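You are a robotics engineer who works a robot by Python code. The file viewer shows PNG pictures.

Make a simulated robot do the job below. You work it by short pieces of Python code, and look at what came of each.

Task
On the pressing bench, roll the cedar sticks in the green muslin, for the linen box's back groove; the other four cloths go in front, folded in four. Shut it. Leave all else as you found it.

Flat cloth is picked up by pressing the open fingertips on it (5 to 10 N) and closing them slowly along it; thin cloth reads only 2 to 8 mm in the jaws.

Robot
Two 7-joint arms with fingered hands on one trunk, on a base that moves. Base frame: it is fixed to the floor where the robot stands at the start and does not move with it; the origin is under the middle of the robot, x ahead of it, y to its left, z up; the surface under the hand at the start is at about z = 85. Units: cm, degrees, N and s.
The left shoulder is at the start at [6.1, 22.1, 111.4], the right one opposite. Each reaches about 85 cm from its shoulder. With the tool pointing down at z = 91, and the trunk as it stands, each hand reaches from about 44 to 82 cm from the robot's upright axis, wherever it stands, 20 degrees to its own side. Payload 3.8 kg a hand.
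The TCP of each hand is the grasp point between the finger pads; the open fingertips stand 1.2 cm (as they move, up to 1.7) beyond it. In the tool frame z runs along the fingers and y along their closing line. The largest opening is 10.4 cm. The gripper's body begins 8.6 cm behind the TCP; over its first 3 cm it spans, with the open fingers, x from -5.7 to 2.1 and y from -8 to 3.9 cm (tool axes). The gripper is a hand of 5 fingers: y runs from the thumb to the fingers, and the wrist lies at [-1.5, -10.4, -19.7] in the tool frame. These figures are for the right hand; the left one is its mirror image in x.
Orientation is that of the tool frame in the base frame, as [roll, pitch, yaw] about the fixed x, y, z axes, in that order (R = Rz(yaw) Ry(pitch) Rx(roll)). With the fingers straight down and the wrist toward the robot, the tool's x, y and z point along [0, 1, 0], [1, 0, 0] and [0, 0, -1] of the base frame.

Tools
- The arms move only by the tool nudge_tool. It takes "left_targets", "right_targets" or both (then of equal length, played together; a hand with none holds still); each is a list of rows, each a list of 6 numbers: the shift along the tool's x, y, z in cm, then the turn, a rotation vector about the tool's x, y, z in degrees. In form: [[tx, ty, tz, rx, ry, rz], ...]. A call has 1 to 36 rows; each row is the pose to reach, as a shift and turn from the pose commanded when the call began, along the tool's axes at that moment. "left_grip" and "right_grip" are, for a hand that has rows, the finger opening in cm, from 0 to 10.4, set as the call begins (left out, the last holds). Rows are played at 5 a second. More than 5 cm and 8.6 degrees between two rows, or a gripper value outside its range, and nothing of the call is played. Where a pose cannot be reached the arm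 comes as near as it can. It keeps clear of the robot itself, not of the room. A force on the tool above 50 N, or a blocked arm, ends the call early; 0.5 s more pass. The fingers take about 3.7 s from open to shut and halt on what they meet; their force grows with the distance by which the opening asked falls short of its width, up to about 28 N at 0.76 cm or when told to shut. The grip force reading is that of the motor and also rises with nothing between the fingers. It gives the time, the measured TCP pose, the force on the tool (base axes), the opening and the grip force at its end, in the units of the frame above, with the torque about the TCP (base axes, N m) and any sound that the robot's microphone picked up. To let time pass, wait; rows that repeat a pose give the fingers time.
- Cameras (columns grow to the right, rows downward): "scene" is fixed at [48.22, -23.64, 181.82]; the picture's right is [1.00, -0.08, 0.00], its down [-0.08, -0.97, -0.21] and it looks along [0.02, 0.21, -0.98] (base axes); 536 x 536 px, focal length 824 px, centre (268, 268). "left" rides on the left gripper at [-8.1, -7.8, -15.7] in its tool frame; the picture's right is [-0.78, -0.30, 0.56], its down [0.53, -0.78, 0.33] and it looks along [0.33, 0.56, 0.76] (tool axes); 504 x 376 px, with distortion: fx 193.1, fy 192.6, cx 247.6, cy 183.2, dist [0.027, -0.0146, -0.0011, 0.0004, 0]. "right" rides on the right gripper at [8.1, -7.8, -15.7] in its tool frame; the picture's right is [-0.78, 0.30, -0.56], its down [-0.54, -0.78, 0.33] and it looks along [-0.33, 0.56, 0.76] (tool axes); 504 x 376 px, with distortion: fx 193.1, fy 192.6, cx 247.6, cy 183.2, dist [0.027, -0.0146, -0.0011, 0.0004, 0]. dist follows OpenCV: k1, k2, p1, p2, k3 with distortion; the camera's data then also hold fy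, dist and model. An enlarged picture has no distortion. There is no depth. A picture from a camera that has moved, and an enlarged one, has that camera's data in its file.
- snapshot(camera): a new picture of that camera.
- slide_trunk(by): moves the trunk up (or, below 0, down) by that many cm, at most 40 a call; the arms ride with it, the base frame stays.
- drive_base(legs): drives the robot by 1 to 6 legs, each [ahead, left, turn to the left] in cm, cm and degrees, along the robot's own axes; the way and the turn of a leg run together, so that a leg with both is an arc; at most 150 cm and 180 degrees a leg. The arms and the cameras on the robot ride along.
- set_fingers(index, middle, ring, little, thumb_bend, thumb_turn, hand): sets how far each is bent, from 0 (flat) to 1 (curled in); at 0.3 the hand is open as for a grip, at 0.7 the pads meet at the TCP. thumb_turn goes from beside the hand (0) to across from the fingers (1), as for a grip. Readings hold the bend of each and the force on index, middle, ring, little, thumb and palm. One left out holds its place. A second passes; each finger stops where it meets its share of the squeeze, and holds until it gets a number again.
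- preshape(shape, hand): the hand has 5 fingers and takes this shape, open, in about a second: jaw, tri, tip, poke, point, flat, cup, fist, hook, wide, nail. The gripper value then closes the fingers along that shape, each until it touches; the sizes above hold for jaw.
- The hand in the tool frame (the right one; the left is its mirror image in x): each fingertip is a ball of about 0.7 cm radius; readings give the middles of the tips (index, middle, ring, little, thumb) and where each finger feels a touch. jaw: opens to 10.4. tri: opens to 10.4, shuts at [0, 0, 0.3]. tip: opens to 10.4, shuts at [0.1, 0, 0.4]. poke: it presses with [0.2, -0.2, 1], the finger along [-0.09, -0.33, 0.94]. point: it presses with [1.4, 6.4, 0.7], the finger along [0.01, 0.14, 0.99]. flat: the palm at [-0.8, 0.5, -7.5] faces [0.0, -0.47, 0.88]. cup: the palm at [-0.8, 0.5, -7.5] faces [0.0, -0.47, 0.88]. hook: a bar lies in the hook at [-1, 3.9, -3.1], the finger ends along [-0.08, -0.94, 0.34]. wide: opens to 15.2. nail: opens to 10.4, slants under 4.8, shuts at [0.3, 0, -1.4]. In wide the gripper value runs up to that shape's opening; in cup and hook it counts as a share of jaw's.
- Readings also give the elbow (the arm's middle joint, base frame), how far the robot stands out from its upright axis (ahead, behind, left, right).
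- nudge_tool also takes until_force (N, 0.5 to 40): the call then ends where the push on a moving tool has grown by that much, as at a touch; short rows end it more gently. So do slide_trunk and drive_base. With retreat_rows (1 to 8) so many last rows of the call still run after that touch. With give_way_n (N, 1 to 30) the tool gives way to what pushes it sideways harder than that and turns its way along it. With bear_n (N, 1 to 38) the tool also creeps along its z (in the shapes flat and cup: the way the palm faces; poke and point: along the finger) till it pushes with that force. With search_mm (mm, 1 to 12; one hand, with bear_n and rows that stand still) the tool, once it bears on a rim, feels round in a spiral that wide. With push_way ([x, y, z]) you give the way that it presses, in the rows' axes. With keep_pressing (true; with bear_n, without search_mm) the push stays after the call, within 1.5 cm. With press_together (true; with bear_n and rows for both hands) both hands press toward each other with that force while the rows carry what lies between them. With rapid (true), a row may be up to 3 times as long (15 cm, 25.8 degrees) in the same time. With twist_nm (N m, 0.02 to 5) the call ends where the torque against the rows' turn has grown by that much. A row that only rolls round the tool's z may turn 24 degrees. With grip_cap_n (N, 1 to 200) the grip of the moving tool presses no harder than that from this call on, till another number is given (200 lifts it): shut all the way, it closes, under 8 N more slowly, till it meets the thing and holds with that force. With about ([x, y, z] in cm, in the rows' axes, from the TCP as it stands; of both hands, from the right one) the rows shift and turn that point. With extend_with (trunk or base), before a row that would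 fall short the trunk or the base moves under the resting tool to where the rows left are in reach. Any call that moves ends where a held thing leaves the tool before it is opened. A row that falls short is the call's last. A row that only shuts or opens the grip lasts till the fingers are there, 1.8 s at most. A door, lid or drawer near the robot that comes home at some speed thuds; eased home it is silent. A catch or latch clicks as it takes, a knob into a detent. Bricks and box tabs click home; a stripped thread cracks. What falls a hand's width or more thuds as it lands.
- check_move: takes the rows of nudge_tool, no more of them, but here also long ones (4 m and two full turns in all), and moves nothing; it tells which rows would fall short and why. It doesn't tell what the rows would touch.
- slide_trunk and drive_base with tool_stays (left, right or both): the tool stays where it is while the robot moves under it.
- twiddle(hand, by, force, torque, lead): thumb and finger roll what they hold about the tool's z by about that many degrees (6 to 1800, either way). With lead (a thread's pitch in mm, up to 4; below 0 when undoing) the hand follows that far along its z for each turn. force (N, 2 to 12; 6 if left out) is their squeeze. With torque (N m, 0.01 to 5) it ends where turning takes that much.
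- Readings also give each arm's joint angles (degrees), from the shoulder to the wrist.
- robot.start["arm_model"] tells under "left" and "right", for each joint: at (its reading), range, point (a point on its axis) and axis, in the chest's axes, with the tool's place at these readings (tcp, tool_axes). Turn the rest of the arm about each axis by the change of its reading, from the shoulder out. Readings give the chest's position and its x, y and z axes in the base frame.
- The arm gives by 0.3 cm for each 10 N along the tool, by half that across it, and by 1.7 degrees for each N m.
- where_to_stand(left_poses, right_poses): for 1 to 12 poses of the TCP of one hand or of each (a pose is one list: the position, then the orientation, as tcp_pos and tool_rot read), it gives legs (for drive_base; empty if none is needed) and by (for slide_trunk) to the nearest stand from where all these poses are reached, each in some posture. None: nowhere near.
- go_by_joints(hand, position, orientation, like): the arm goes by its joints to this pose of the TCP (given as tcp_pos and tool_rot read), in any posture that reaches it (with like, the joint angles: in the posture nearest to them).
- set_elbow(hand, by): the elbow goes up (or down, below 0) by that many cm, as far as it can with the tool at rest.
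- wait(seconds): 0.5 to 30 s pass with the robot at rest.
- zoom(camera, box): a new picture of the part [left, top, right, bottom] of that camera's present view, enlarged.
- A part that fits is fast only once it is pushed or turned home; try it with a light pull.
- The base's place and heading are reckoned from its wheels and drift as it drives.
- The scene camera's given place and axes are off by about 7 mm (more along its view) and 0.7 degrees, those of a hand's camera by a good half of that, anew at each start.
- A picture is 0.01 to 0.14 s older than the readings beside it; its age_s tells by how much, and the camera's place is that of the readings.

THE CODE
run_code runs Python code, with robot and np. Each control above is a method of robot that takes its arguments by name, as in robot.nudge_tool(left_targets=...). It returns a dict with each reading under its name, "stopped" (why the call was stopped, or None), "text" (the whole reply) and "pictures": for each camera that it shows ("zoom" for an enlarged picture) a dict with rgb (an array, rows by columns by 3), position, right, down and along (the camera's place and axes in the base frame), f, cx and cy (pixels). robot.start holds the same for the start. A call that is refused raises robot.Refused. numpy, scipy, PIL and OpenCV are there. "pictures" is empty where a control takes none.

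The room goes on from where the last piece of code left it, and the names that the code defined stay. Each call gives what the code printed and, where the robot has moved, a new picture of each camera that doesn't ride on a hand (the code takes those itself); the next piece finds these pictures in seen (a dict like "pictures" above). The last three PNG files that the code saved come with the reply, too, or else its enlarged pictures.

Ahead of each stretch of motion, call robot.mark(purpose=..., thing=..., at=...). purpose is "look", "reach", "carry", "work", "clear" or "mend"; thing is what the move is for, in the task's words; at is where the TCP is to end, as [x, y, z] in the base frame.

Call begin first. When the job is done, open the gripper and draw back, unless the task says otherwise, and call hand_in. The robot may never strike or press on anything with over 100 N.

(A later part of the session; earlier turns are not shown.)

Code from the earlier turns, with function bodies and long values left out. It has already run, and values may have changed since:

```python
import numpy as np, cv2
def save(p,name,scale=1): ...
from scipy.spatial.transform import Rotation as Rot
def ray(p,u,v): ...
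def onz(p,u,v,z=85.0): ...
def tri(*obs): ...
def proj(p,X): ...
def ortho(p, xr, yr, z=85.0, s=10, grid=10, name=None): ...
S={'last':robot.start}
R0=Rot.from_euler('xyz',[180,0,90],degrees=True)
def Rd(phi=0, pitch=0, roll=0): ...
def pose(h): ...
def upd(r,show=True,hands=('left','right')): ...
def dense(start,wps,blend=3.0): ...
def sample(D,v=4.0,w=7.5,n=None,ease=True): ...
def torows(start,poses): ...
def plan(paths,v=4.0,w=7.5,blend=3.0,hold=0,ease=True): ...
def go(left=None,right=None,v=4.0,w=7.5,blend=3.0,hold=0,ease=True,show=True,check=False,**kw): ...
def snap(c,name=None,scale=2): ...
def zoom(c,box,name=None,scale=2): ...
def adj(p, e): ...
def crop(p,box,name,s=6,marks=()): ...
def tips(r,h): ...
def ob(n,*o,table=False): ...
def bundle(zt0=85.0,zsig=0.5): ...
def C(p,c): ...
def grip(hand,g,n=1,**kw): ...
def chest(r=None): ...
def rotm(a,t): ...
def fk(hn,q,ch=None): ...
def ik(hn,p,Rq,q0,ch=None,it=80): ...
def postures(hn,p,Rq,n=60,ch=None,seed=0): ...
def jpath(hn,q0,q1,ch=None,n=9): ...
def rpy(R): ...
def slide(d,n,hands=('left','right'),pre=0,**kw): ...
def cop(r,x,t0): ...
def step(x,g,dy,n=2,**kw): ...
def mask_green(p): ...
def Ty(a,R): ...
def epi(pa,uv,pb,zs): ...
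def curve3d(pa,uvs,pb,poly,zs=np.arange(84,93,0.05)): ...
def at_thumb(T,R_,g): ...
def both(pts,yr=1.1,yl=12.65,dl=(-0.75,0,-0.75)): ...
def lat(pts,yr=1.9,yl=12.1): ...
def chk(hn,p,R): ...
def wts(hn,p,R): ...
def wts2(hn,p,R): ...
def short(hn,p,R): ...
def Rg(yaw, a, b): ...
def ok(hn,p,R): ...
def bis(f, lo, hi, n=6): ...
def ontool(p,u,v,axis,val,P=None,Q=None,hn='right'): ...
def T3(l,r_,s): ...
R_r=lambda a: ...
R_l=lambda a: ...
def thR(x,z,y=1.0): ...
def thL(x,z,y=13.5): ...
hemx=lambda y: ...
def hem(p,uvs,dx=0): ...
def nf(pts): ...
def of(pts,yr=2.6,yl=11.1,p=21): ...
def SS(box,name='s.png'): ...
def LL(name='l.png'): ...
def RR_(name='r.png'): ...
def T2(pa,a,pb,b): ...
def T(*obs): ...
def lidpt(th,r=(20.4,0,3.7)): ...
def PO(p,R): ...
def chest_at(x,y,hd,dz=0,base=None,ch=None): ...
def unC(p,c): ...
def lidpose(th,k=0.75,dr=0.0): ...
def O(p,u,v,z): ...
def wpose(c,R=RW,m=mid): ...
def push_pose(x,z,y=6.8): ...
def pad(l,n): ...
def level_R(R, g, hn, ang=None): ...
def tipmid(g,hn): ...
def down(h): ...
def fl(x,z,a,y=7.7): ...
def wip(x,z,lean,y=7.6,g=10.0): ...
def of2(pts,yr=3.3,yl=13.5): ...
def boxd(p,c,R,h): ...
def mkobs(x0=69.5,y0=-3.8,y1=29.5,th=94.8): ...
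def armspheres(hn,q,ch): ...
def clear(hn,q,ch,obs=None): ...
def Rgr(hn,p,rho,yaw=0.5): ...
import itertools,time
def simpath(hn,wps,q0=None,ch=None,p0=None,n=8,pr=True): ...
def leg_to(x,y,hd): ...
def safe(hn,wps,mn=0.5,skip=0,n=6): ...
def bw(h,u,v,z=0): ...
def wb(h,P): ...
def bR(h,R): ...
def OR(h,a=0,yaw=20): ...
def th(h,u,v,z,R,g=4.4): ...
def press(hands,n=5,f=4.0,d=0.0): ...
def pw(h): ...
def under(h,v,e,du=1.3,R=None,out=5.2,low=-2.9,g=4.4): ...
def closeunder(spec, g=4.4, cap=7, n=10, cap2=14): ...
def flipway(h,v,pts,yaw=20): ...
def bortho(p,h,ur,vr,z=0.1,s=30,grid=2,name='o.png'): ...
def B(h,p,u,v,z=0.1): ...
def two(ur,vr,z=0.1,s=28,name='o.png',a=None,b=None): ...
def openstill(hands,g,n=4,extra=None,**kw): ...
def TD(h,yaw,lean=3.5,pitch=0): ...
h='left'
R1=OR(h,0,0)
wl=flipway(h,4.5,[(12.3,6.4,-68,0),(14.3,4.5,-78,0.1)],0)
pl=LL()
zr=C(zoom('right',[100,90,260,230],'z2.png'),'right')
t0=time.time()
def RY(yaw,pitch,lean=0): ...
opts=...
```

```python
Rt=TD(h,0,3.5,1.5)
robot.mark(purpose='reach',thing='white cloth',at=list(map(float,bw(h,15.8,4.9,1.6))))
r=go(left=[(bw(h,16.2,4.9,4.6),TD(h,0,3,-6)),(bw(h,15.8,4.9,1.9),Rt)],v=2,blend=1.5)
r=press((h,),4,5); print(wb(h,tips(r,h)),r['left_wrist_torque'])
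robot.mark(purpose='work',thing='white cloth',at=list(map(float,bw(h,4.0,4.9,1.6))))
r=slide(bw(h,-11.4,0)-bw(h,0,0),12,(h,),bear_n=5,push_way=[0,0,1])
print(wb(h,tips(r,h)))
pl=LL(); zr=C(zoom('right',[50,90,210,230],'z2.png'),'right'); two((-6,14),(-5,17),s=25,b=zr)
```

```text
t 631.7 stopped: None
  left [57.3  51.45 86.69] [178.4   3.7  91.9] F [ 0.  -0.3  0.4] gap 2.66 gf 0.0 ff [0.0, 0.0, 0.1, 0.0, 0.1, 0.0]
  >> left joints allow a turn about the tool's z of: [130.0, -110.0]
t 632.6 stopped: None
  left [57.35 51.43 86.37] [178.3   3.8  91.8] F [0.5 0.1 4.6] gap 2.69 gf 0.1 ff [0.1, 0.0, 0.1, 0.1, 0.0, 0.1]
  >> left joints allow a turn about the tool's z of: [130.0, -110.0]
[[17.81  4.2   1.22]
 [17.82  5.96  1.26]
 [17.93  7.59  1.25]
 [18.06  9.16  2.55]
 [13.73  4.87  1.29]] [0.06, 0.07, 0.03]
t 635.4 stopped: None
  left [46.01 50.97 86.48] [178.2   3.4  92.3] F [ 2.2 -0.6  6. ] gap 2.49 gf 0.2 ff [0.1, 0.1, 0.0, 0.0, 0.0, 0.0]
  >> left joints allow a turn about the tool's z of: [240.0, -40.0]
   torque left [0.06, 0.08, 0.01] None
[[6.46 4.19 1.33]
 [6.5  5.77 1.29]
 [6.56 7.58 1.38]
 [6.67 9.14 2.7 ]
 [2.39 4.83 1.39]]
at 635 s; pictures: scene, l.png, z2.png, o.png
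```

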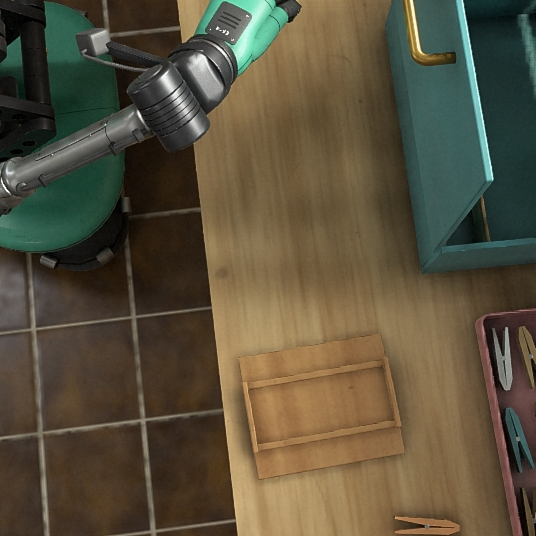

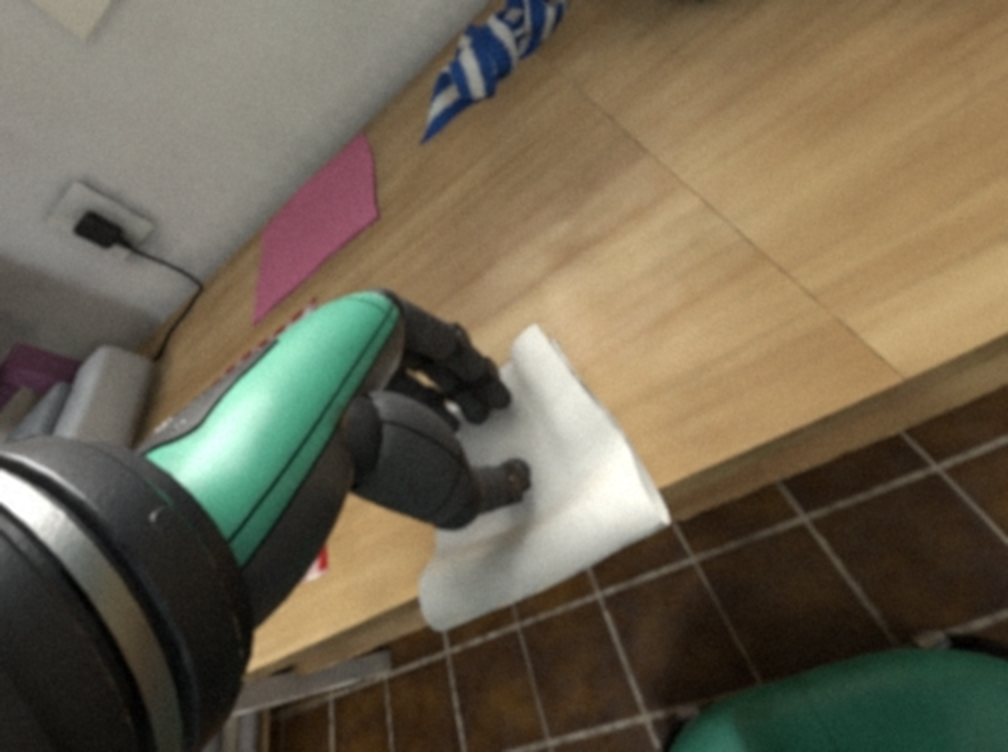

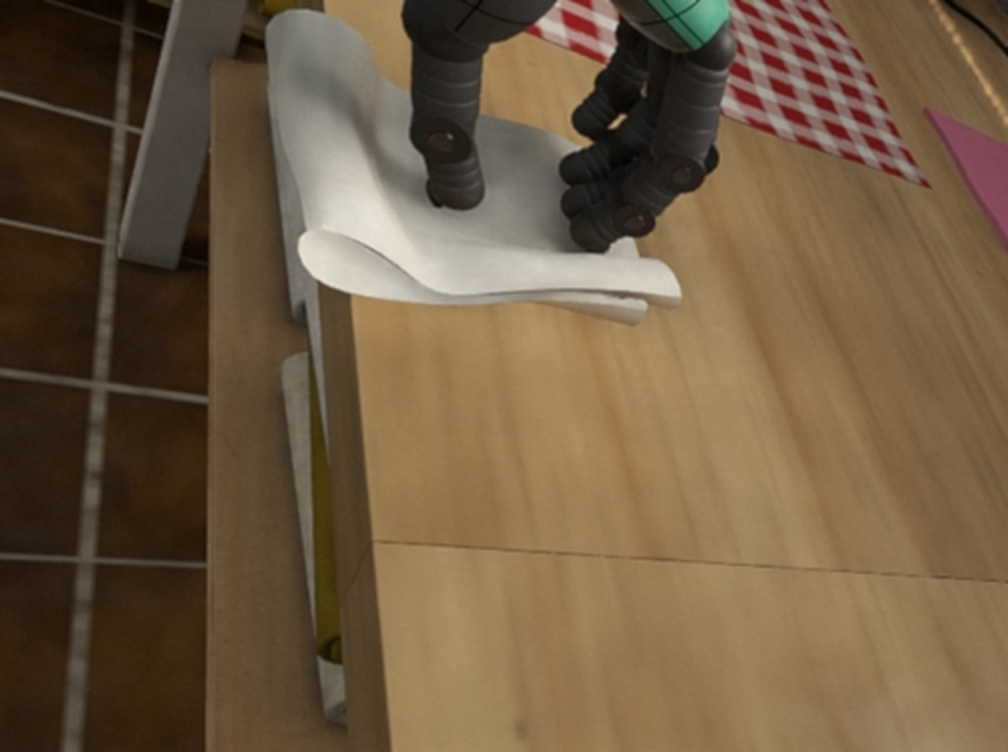

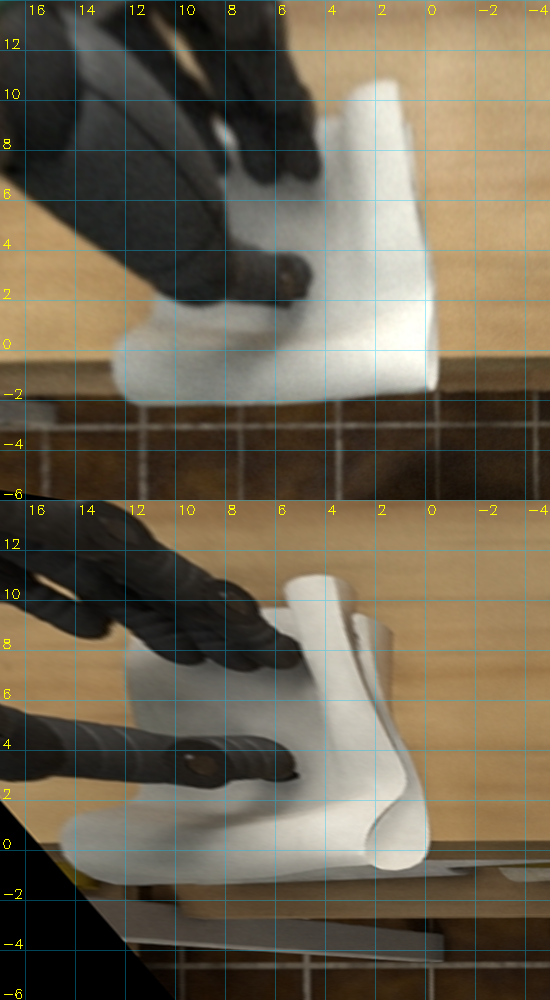

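```python
r=slide(bw(h,-1.1,0)-bw(h,0,0),2,(h,),bear_n=5,push_way=[0,0,1])
wl=[(bw(h,3.2,4.9,5.0),TD(h,0,2,8)),th(h,-3,4.8,4.0,OR(h,-20,0))]+under(h,4.8,-0.1,1.3,R1,out=5.8,low=-2.0)
wl[2]=th(h,-5.9,4.8,1.8,R1); wl[-1]=th(h,-1.4,4.8,-0.2,R1)
robot.mark(purpose='reach',thing='white cloth',at=list(map(float,wl[-1][0])))
r=go(left=wl,check=True)
if 'short' not in r['text']:
    r=go(left=wl,v=2.0,blend=1.2,left_grip=4.4)
    print(wb(h,tips(r,h)),r['left_joint angles'])
    zr=C(zoom('right',[40,90,200,230],'z2.png'),'right')
```

```text
t 636.3 stopped: None
  left [44.89 50.88 86.46] [178.3   3.4  92.3] F [2.  0.  5.7] gap 2.63 gf 0.1 ff [0.0, 0.0, 0.0, 0.1, 0.0, 0.0]
  >> left joints allow a turn about the tool's z of: [240.0, -40.0]
   torque left [0.05, 0.03, 0.01] None
12 rows: every row is in reach
left fingertips at the last pose, as now bent (base frame): [[42.6, 50.3, 88.7], [42.6, 52.0, 88.7], [42.3, 53.7, 88.9], [41.2, 55.1, 89.7], [40.5, 50.8, 85.1]]
t 639.9 stopped: None
  left [41.26 50.86 87.03] [119.2   0.   92. ] F [ 0.1 -0.1 -0.2] gap 4.48 gf 0.1 ff [0.0, 0.0, 0.0, 0.0, 0.0, 0.0]
  >> left joints allow a turn about the tool's z of: [290.0, -120.0]
[[ 1.42  4.32  4.64]
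 [ 1.44  6.    4.56]
 [ 1.23  7.69  4.85]
 [ 0.21  9.13  5.54]
 [-1.49  4.93 -0.53]] [35.2, 34.3, -96.7, 115.2, -71.6, -90.7, 100.7]
at 640 s; pictures: scene, z2.png
```

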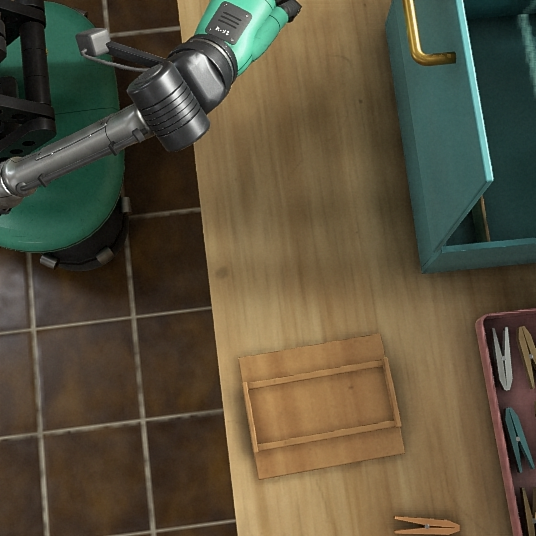

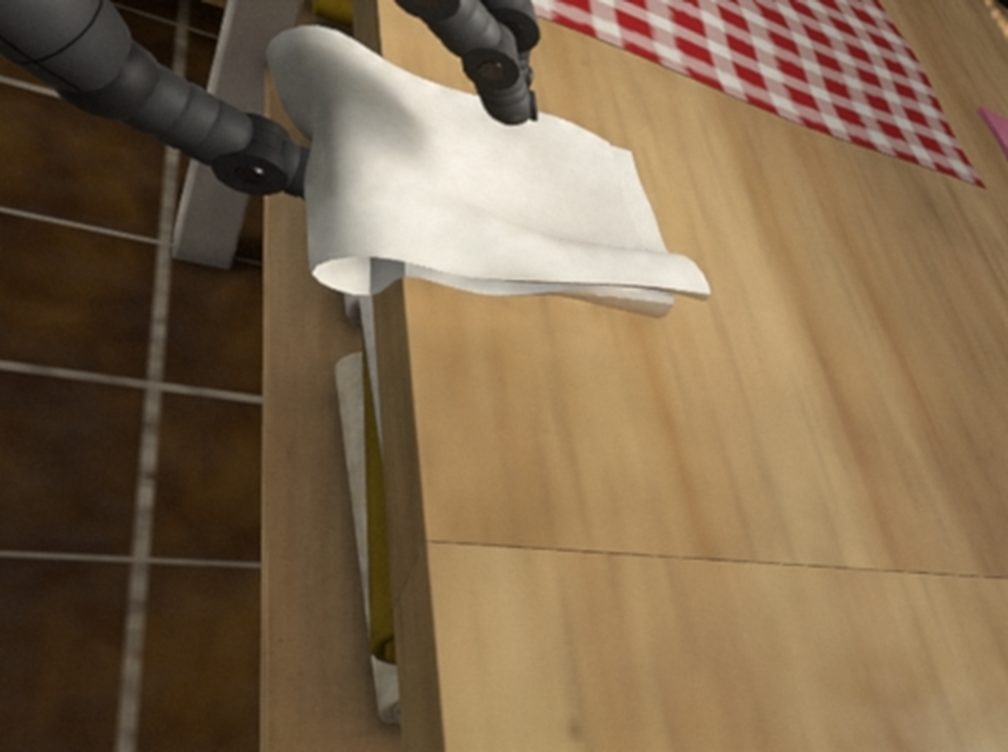

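```python
r=closeunder({h:(bw(h,-1.3,4.9,0.1),R1)})
robot.mark(purpose='carry',thing='white cloth',at=[84.2,12.5,87.5])
way=[(bw(h,0,4.9,5),OR(h,-4,0)),(bw(h,6,4.9,13),OR(h,-14,0))]
r=go(left=way,v=2.2,blend=3,left_grip=0,grip_cap_n=10)
pl=LL(); zr=C(zoom('right',[90,40,270,220],'z2.png'),'right')
```

```text
t 642.4 stopped: None
  left [40.42 50.82 85.89] [119.    0.   92.1] F [0.5 0.  3.4] gap 0.0 gf 7.4 ff [0.0, 0.0, 0.0, 0.0, 0.1, 0.1]
  >> left joints allow a turn about the tool's z of: [290.0, -120.0]
t 644.7 stopped: None
  left [47.53 51.15 97.73] [132.8   0.3  92.2] F [ 0.4 -0.1 -0.2] gap 0.0 gf 9.9 ff [0.1, 0.1, 0.1, 0.0, 0.0, 0.0]
  >> left joints allow a turn about the tool's z of: [330.0, -80.0]
at 645 s; pictures: scene, l.png, z2.png
```

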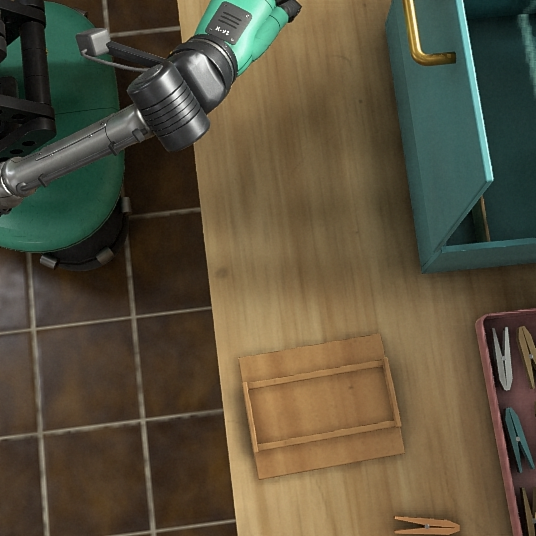

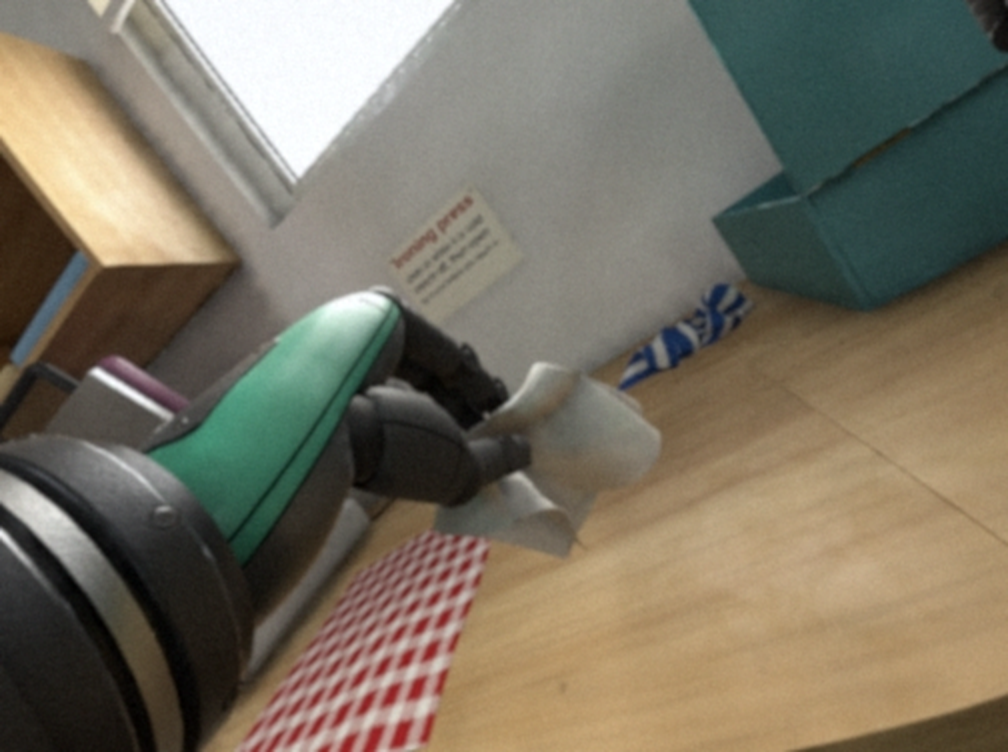

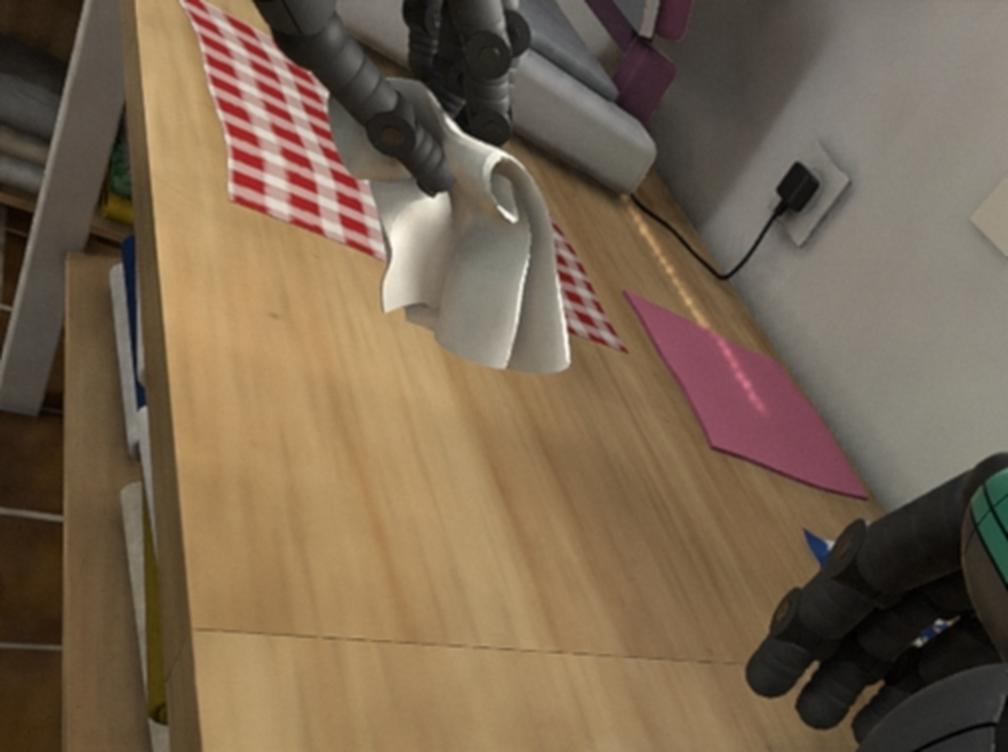

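```python
OBSB=mkobs(68.6,-3.6,29.4)
Pm=np.array([70,46,105]); Rm=RY(-50,28)
print(S['last']['left_joint angles'])
q00=simpath('left',[([58,50,102],RY(-15,40)),(Pm,Rm)])
r=go(left=[([58,50,102],RY(-15,40)),(Pm,Rm)],check=True)
wayA=[([80,38,107],RY(-75,25)),([84.2,20,107],RY(-88,25)),([84.2,5,98],RY(-88,28)),([84.2,12.5,87.5],RY(-88,14))]
for b in ((14,31,-48),(14,31,-55)):
    q=q00.copy(); b0=np.array(S['last']['robot x, y, heading']); print('==',b)
    for t in np.linspace(0,1,9):
        bb=b0*(1-t)+np.array(b)*t; ch=chest_at(*bb,0); q,e=ik('left',Pm,Rm,q,ch)
        if t in (0.5,1): print(bb,np.round(q),round(e,2),np.round(fk('left',q,ch)[2][3]),clear('left',q,ch))
    q=simpath('left',wayA,q0=q,ch=ch,p0=(Pm,Rm))
```

```text
[45.4, 35.5, -78.9, 131.4, -37.1, -87.3, 79.8]
[ 58  50 102] [ 61.  39. -69. 119.  -2. -58.  69.] 0.0 [ 24.  86. 106.] (18.2, 'flange', 'bench')
[ 70  46 105] [ 91.  24. -84.  66. 106. -29. -24.] 0.03 [ 32.  79. 117.] (22.2, 'flange', 'lid')
9 rows: every row is in reach
left fingertips at the last pose, as now bent (base frame): [[70.1, 44.9, 104.9], [71.2, 46.3, 104.8], [72.1, 47.8, 104.9], [73.0, 49.0, 106.1], [69.2, 46.4, 104.1]]
== (14, 31, -48)
[  8.23  38.48 -21.95] [ 97.  88. -94. 113.  96. -23.  -8.] 0.0 [ 35.  83. 119.] (22.2, 'flange', 'lid')
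[ 14.  31. -48.] [ 80. 147. -89. 125. 144. -26. -55.] 3.24 [ 32.  72. 125.] (20.8, 'cam', 'lid')
[ 80  38 107] [ 89. 116. -84.  97. 146. -52. -65.] 0.0 [ 47.  69. 120.] (14.8, 'flange', 'wall')
[ 84.2  20.  107. ] [ 89.  83. -80.  77. 140. -54. -63.] 0.0 [ 59.  57. 119.] (6.6, 'cam', 'lid')
[84.2  5.  98. ] [ 81.  60. -81.  62. 145. -40. -70.] 0.0 [ 62.  47. 115.] (4.9, 'cam', 'lid')
[84.2 12.5 87.5] [ 77.  63. -88.  61. 140. -42. -71.] 0.02 [ 61.  48. 114.] (3.1, 'adapt', 'lw')
== (14, 31, -55)
[  8.23  38.48 -25.45] [ 98.  94. -95. 115.  96. -23.  -8.] 0.0 [ 35.  83. 119.] (22.2, 'flange', 'lid')
[ 14.  31. -55.] [ 170.  147.  -89.  118.   83. -108.  -27.] 5.52 [46. 56. 97.] (5.7, 'elbow', 'bench')
[ 80  38 107] [ 170.  135. -108.   99.   93.  -93.  -44.] 0.0 [ 51.  57. 101.] (9.5, 'elbow', 'bench')
[ 84.2  20.  107. ] [ 169.  103. -147.   82.  123.  -62.  -55.] 0.01 [ 59.  56. 114.] (6.6, 'cam', 'lid')
[84.2  5.  98. ] [  99.   73. -109.   70.  164.  -35.  -80.] 0.0 [ 63.  47. 119.] (4.9, 'cam', 'lid')
[84.2 12.5 87.5] [  95.   74. -116.   69.  157.  -37.  -79.] 0.02 [ 63.  48. 117.] (3.1, 'adapt', 'lw')
at 645 s; pictures: scene
```

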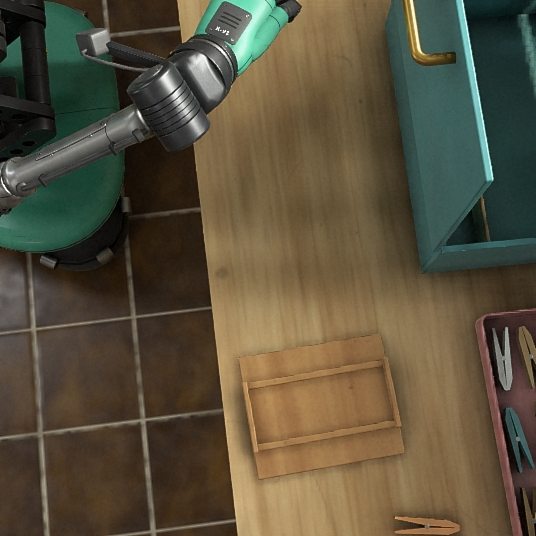

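```python
Pm=np.array([73,43,105.5]); Rm=RY(-48,28)
q00=simpath('left',[([58,50,102],RY(-15,40)),(Pm,Rm)])
wayB=[([84.2,17,98],RY(-88,15)),([84.2,24.5,87.7],RY(-88,-20))]
for b in ((14,33,-40),(14,30,-35),(14,27,-32)):
    q=q00.copy(); b0=np.array(S['last']['robot x, y, heading']); print('==',b)
    for t in np.linspace(0,1,9):
        bb=b0*(1-t)+np.array(b)*t; ch=chest_at(*bb,0); q,e=ik('left',Pm,Rm,q,ch)
        if t in (1,): print(bb,np.round(q),round(e,2),np.round(fk('left',q,ch)[2][3]),clear('left',q,ch))
    q=simpath('left',wayA+[([84.2,15,107],RY(-88,20))]+wayB,q0=q,ch=ch,p0=(Pm,Rm))
```

```text
[ 58  50 102] [ 61.  39. -69. 119.  -2. -58.  69.] 0.0 [ 24.  86. 106.] (18.2, 'flange', 'bench')
[ 73.   43.  105.5] [ 90.  13. -81.  53. 104. -31. -26.] 0.0 [ 33.  74. 117.] (18.5, 'cam', 'lid')
== (14, 33, -40)
[ 14.  33. -40.] [101. 129. -95. 129. 102. -28. -17.] 0.03 [ 35.  77. 117.] (18.5, 'cam', 'lid')
[ 80  38 107] [ 116.  101. -104.   95.  134.  -52.  -56.] 0.0 [ 48.  72. 117.] (14.8, 'flange', 'wall')
[ 84.2  20.  107. ] [ 109.   65. -107.   68.  152.  -51.  -68.] 0.0 [ 59.  58. 121.] (6.6, 'cam', 'lid')
[84.2  5.  98. ] [  92.   39. -100.   45.  162.  -43.  -79.] 0.0 [ 60.  44. 117.] (4.9, 'cam', 'lid')
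[84.2 12.5 87.5] [  88.   42. -108.   45.  157.  -44.  -78.] 0.02 [ 60.  46. 115.] (3.1, 'adapt', 'lw')
[ 84.2  15.  107. ] [ 111.   55. -111.   61.  150.  -50.  -63.] 0.0 [ 60.  53. 123.] (5.8, 'cam', 'lid')
[84.2 17.  98. ] [ 104.   56. -113.   62.  150.  -47.  -68.] 0.01 [ 60.  53. 120.] (5.2, 'cam', 'lid')
[84.2 24.5 87.7] [ 104.   42. -131.   50.  134.  -58.  -54.] 0.0 [ 60.  46. 120.] (1.6, 'flange', 'lw')
== (14, 30, -35)
[ 14.  30. -35.] [ 99. 124. -94. 125. 110. -28. -24.] 0.02 [ 34.  75. 118.] (18.5, 'cam', 'lid')
[ 80  38 107] [ 112.   95. -102.   90.  139.  -53.  -60.] 0.0 [ 47.  70. 118.] (14.8, 'flange', 'wall')
[ 84.2  20.  107. ] [ 105.   60. -103.   63.  152.  -54.  -70.] 0.0 [ 57.  56. 121.] (6.6, 'cam', 'lid')
[84.2  5.  98. ] [ 90.  34. -98.  40. 160. -47. -80.] 0.0 [ 59.  43. 116.] (4.2, 'fore', 'lid')
[84.2 12.5 87.5] [  86.   37. -105.   40.  155.  -48.  -80.] 0.02 [ 59.  44. 114.] (3.1, 'adapt', 'lw')
[ 84.2  15.  107. ] [ 108.   50. -107.   57.  150.  -54.  -65.] 0.0 [ 59.  51. 123.] (5.8, 'cam', 'lid')
[84.2 17.  98. ] [ 101.   51. -109.   58.  150.  -50.  -70.] 0.01 [ 59.  51. 120.] (5.2, 'cam', 'lid')
[84.2 24.5 87.7] [ 101.   37. -127.   46.  133.  -60.  -57.] 0.0 [ 59.  45. 120.] (1.6, 'flange', 'lw')
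== (14, 27, -32)
[ 14.  27. -32.] [ 97. 121. -92. 122. 119. -28. -33.] 0.02 [ 33.  73. 118.] (18.5, 'cam', 'lid')
[ 80  38 107] [108.  92. -99.  86. 142. -56. -64.] 0.0 [ 46.  68. 119.] (14.8, 'flange', 'wall')
[ 84.2  20.  107. ] [103.  58. -99.  61. 151. -58. -71.] 0.0 [ 56.  54. 121.] (6.6, 'cam', 'lid')
[84.2  5.  98. ] [ 89.  34. -95.  40. 158. -49. -80.] 0.0 [ 58.  42. 116.] (3.6, 'fore', 'lid')
[84.2 12.5 87.5] [  85.   36. -102.   39.  152.  -50.  -81.] 0.02 [ 58.  43. 114.] (3.1, 'adapt', 'lw')
[ 84.2  15.  107. ] [ 106.   49. -103.   56.  148.  -57.  -66.] 0.0 [ 58.  50. 122.] (5.8, 'cam', 'lid')
[84.2 17.  98. ] [  99.   50. -105.   56.  148.  -53.  -71.] 0.01 [ 58.  50. 119.] (5.2, 'cam', 'lid')
[84.2 24.5 87.7] [ 100.   37. -123.   45.  130.  -62.  -59.] 0.0 [ 58.  44. 119.] (1.6, 'flange', 'lw')
at 645 s; pictures: none, as the robot has not moved
```

```python
r=go(left=[([58,50,102.5],RY(-15,40)),(Pm,Rm)],v=3.5,blend=6)
lg=leg_to(14,31,-43.5); print(lg)
r=upd(robot.drive_base(legs=[lg],tool_stays='left'))
print(r['robot x, y, heading'],r['left_joint angles'],r['left_elbow'])
pl=LL()
```

```text
t 647.5 stopped: None
  left [ 73.09  43.05 105.37] [152.4   0.1  42.4] F [ 0.5 -0.2  0. ] gap 0.0 gf 9.5 ff [0.2, 0.1, 0.0, 0.0, 0.0, 0.0]
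  >> left joints allow a turn about the tool's z of: [20.0, 0.0]
[16.36742198040048, -10.47411637460609, -47.6]
t 654.9 stopped: None
  left [ 72.95  43.79 105.33] [152.1   0.   43.3] F [ 0.4 -0.4 -0.2] gap 0.0 gf 10.0 ff [0.0, 0.1, 0.0, 0.0, 0.0, 0.0]
  right [ 31.37 -19.71  97.84] [154.9   0.1 100.6] F [0.4 0.4 0.3] gap 2.52 gf 0.1 ff [0.0, 0.0, 0.0, 0.0, 0.0, 0.1]
[13.69, 30.87, -43.2] [95.9, 137.2, -91.9, 127.4, 116.4, -27.2, -30.8] [32.19, 73.61, 118.69]
at 655 s; pictures: scene, l.png
```

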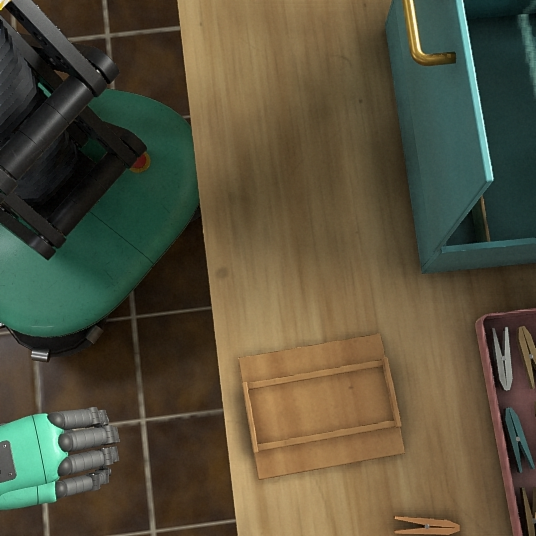

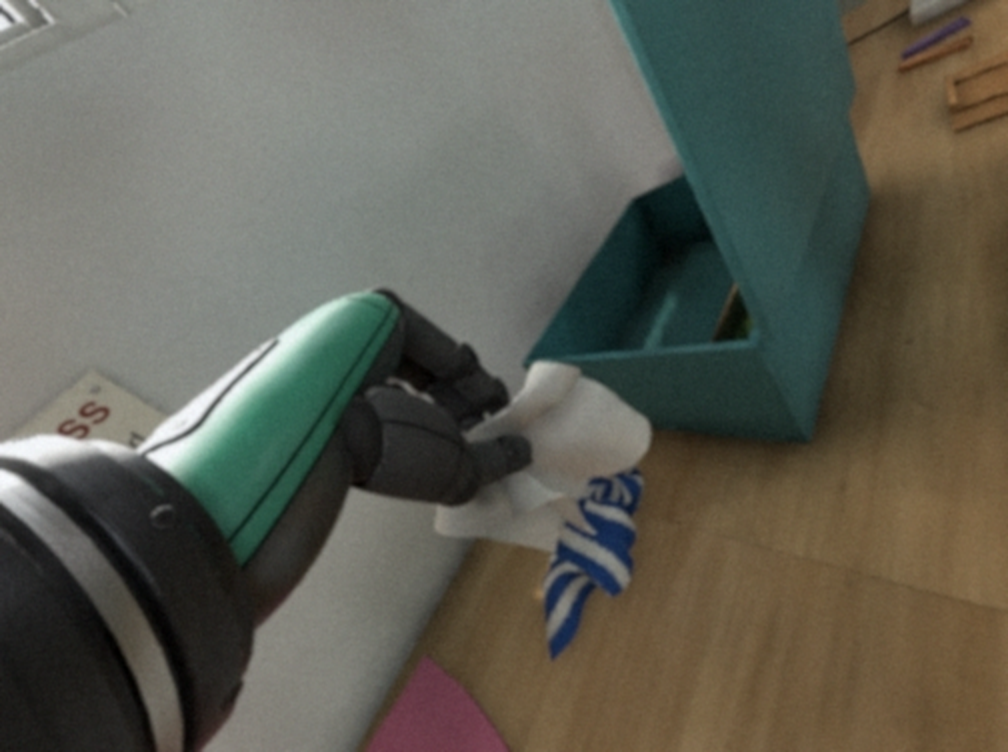

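```python
pA=pl
print('nl bottom',O(pl,808,441,84.8),'nl top',O(pl,756,343,95.35),'fl top',O(pl,524,362,95.35),'fr top',O(pl,635,197,95.35))
way=[([80,38,107],RY(-72,25)),([84,19,107],RY(-88,25))]
if safe('left',way,2):
    r=go(left=way,v=3.2,blend=6); print(r['left_joint angles'],r['left_elbow'])
    pl=LL()
```

```text
nl bottom [68.31 28.69 84.8 ] nl top [68.63 28.35 95.35] fl top [92.27 29.22 95.35] fr top [92.94 -3.96 95.35]
worst (6.0, 'cam', 'lid') err 0.0
t 658.2 stopped: None
  left [ 83.93  18.97 107.05] [155.2   0.    2.2] F [ 0.1 -0.3 -0.5] gap 0.0 gf 10.2 ff [0.0, 0.0, 0.1, 0.0, 0.0, 0.0]
  >> left joints allow a turn about the tool's z of: [50.0, -200.0]
[102.2, 72.8, -95.9, 71.6, 144.5, -53.0, -64.6] [58.29, 56.29, 119.92]
at 659 s; pictures: scene, l.png
```

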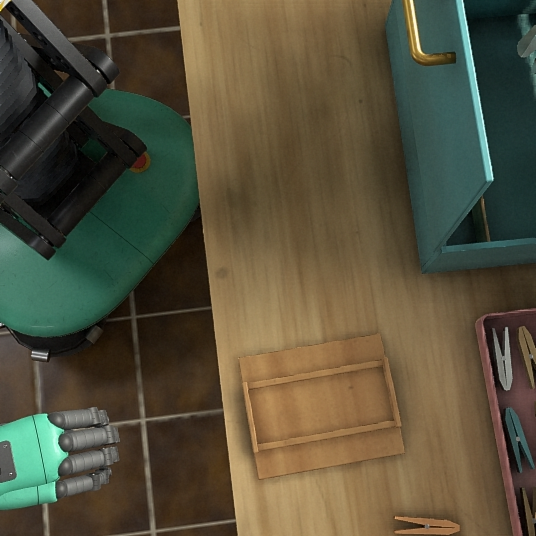

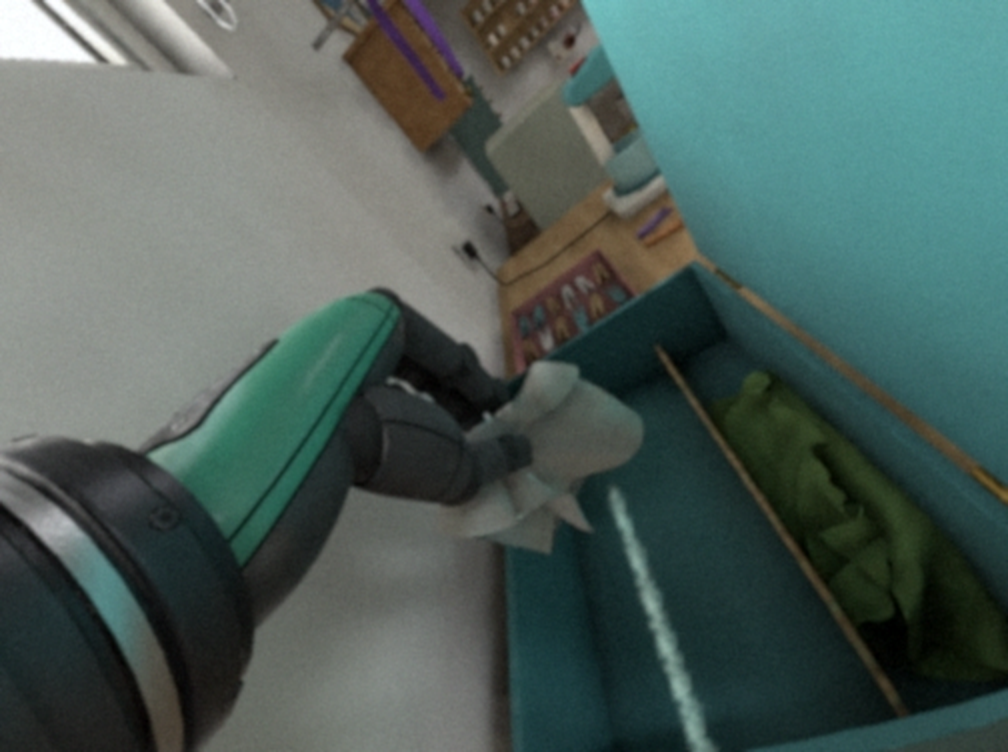

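```python
print('div',O(pl,657,347,89.7),O(pl,780,527,89.7),O(pl,900,708,89.7),'nr top',O(pl,695,262,95.35),'right wall top',O(pl,560,350,95.35),'far inner',O(pl,527,600,95.35),O(pl,531,720,95.35),'far outer',O(pl,510,650,95.35))
zl=C(zoom('left',[200,160,340,300],'z1.png'),'left')
for uv in ((590,531),(549,554),(642,435),(460,535)):
    print(uv,[O(pl,*uv,z) for z in (97,99,101,104)])
```

```text
div [75.99 -2.15 89.7 ] [75.43 18.79 89.7 ] [75.21 27.65 89.7 ] nr top [69.02 -3.67 95.35] right wall top [84.43 -2.82 95.35] far inner [90.79 20.93 95.35] [91.   26.8  95.35] far outer [92.28 23.39 95.35]
(590, 531) [array([84.67, 19.12, 97.  ]), array([83.79, 20.38, 99.  ]), array([ 82.91,  21.65, 101.  ]), array([ 81.59,  23.55, 104.  ])]
(549, 554) [array([87.76, 19.55, 97.  ]), array([86.59, 20.77, 99.  ]), array([ 85.42,  22.  , 101.  ]), array([ 83.65,  23.84, 104.  ])]
(642, 435) [array([79.52, 14.08, 97.  ]), array([79.13, 15.82, 99.  ]), array([ 78.73,  17.56, 101.  ]), array([ 78.14,  20.18, 104.  ])]
(460, 535) [array([95.75, 15.38, 97.  ]), array([93.82, 17.  , 99.  ]), array([ 91.89,  18.62, 101.  ]), array([ 88.99,  21.05, 104.  ])]
at 659 s; pictures: z1.png
```

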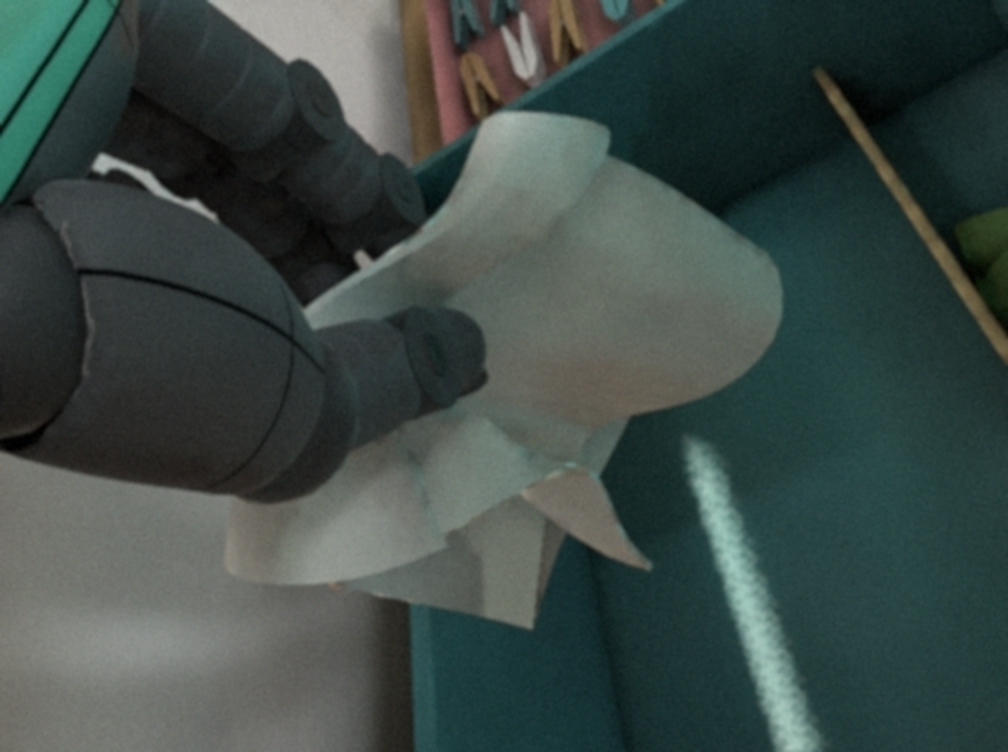

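```python
OBSB=mkobs(68.5,-3.7,28.9)
way=[([85,5,102],RY(-88,30)),([85,2.5,96.2],RY(-88,33)),([84.6,5,93.5],RY(-88,33)),([83.6,10,91.0],RY(-88,27))]
way2=[([82.8,14,89.0],RY(-88,16))]
r=go(left=way+way2,check=True)
if safe('left',way+way2,1.0) and 'short' not in r['text']:
    r=go(left=way,v=2.0,blend=2); print(r['left_joint angles'],r['left_elbow'],clear('left',np.array(r['left_joint angles']),chest()))
    pl=LL(); zl=C(zoom('left',[190,130,370,300],'z1.png'),'left'); ps=SS([440,40,536,250],'s.png')
```

```text
11 rows: every row is in reach
left fingertips at the last pose, as now bent (base frame): [[82.2, 13.1, 88.7], [83.9, 13.5, 88.8], [85.5, 14.1, 89.0], [87.0, 14.2, 90.2], [82.3, 14.9, 88.3]]
worst (2.3, 'adapt', 'lw') err 0.03
t 662.7 stopped: None
  left [83.65  9.99 91.04] [152.7   0.2   1.9] F [-0.1 -0.5 -0.2] gap 0.0 gf 9.5 ff [0.0, 0.1, 0.0, 0.0, 0.0, 0.1]
  >> left joints allow a turn about the tool's z of: [30.0, -30.0]
[66.0, 53.7, -66.7, 56.6, 140.0, -44.9, -78.0] [59.31, 48.41, 110.3] (3.1, 'wrist', 'lw')
at 663 s; pictures: scene, l.png, z1.png, s.png
```

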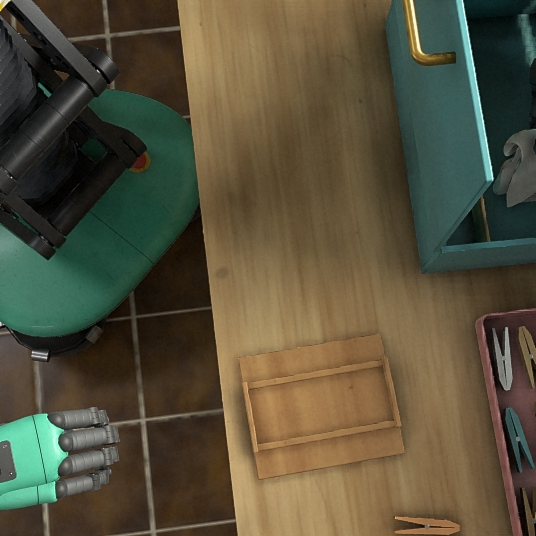

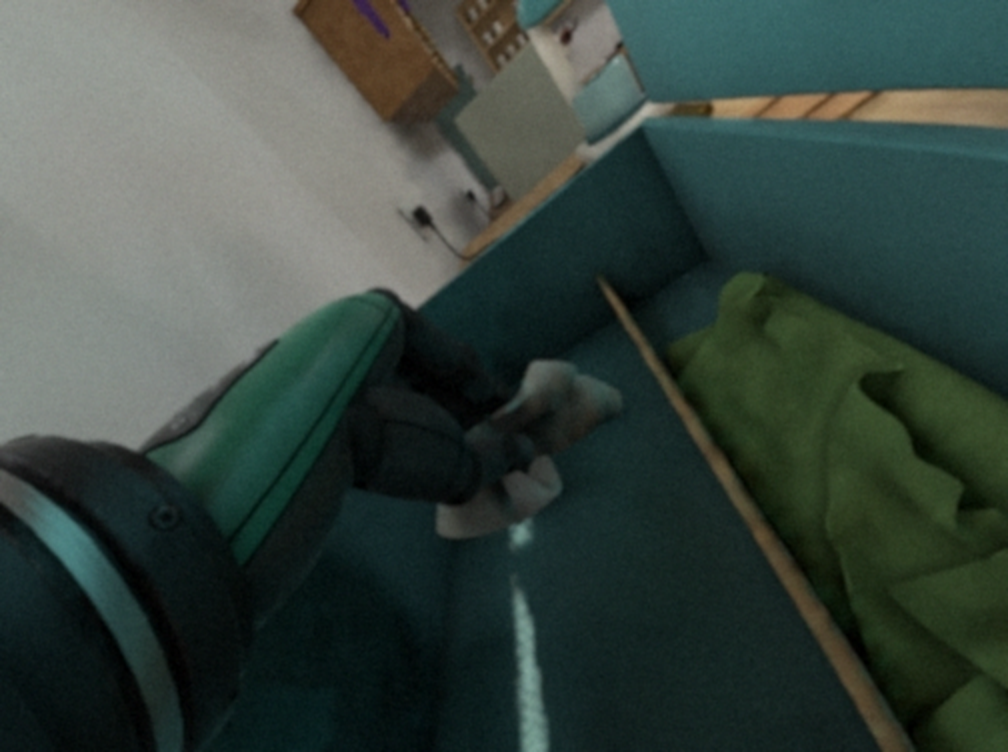

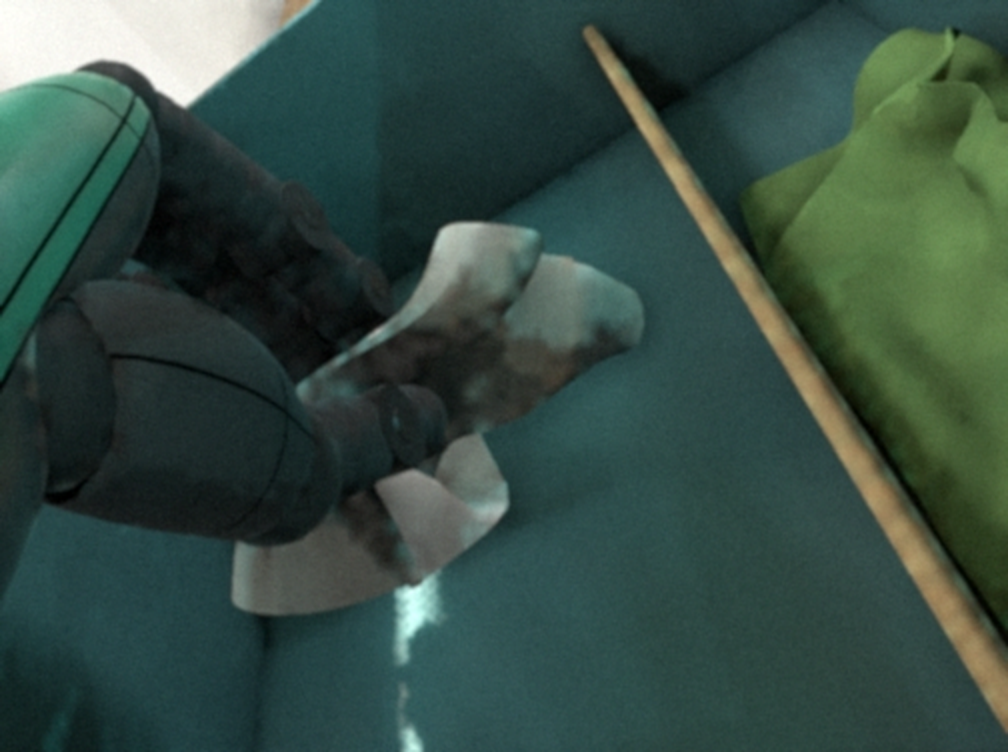

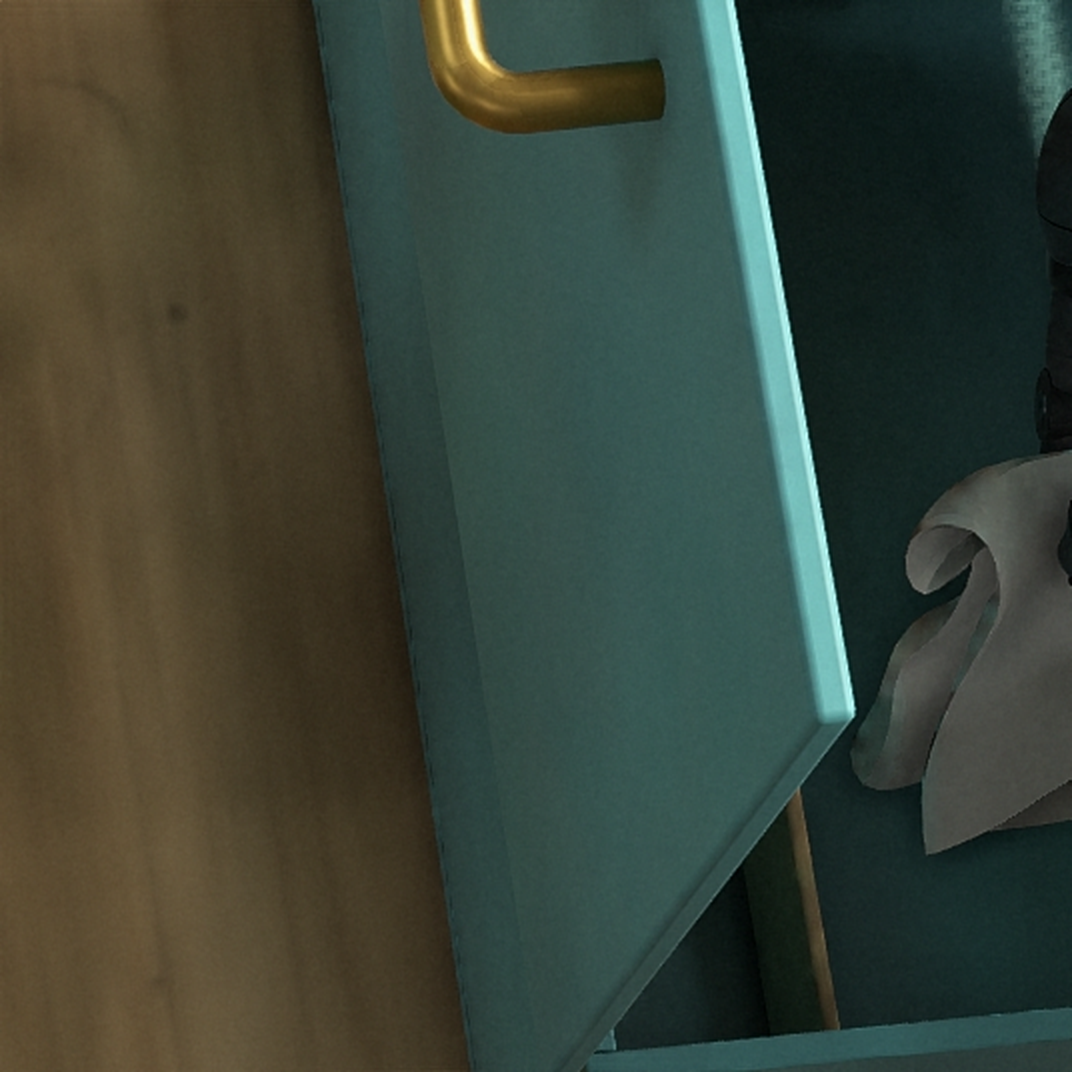

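```python
way=[([81.3,13,89.8],RY(-88,20)),([81.6,15,88.2],RY(-88,13))]
if safe('left',way,0.8):
    r=go(left=way,v=1.5,blend=1); print(r['left_joint angles'],r['left_elbow'],clear('left',np.array(r['left_joint angles']),chest()))
    zl=C(zoom('left',[190,130,370,300],'z1.png'),'left'); ps=SS([450,60,536,230],'s.png')
```

```text
worst (1.6, 'cam', 'lid') err 0.02
t 664.1 stopped: None
  left [81.58 14.96 88.25] [167.1  -0.3   2.1] F [-0.1 -1.2  1.9] gap 0.0 gf 10.1 ff [0.1, 0.1, 0.0, 0.0, 0.1, 0.1]
  >> left joints allow a turn about the tool's z of: [40.0, -20.0]
[69.9, 61.4, -75.4, 68.0, 125.3, -44.2, -62.1] [59.2, 51.72, 112.39] (1.8, 'cam', 'lid')
at 664 s; pictures: scene, z1.png, s.png
```

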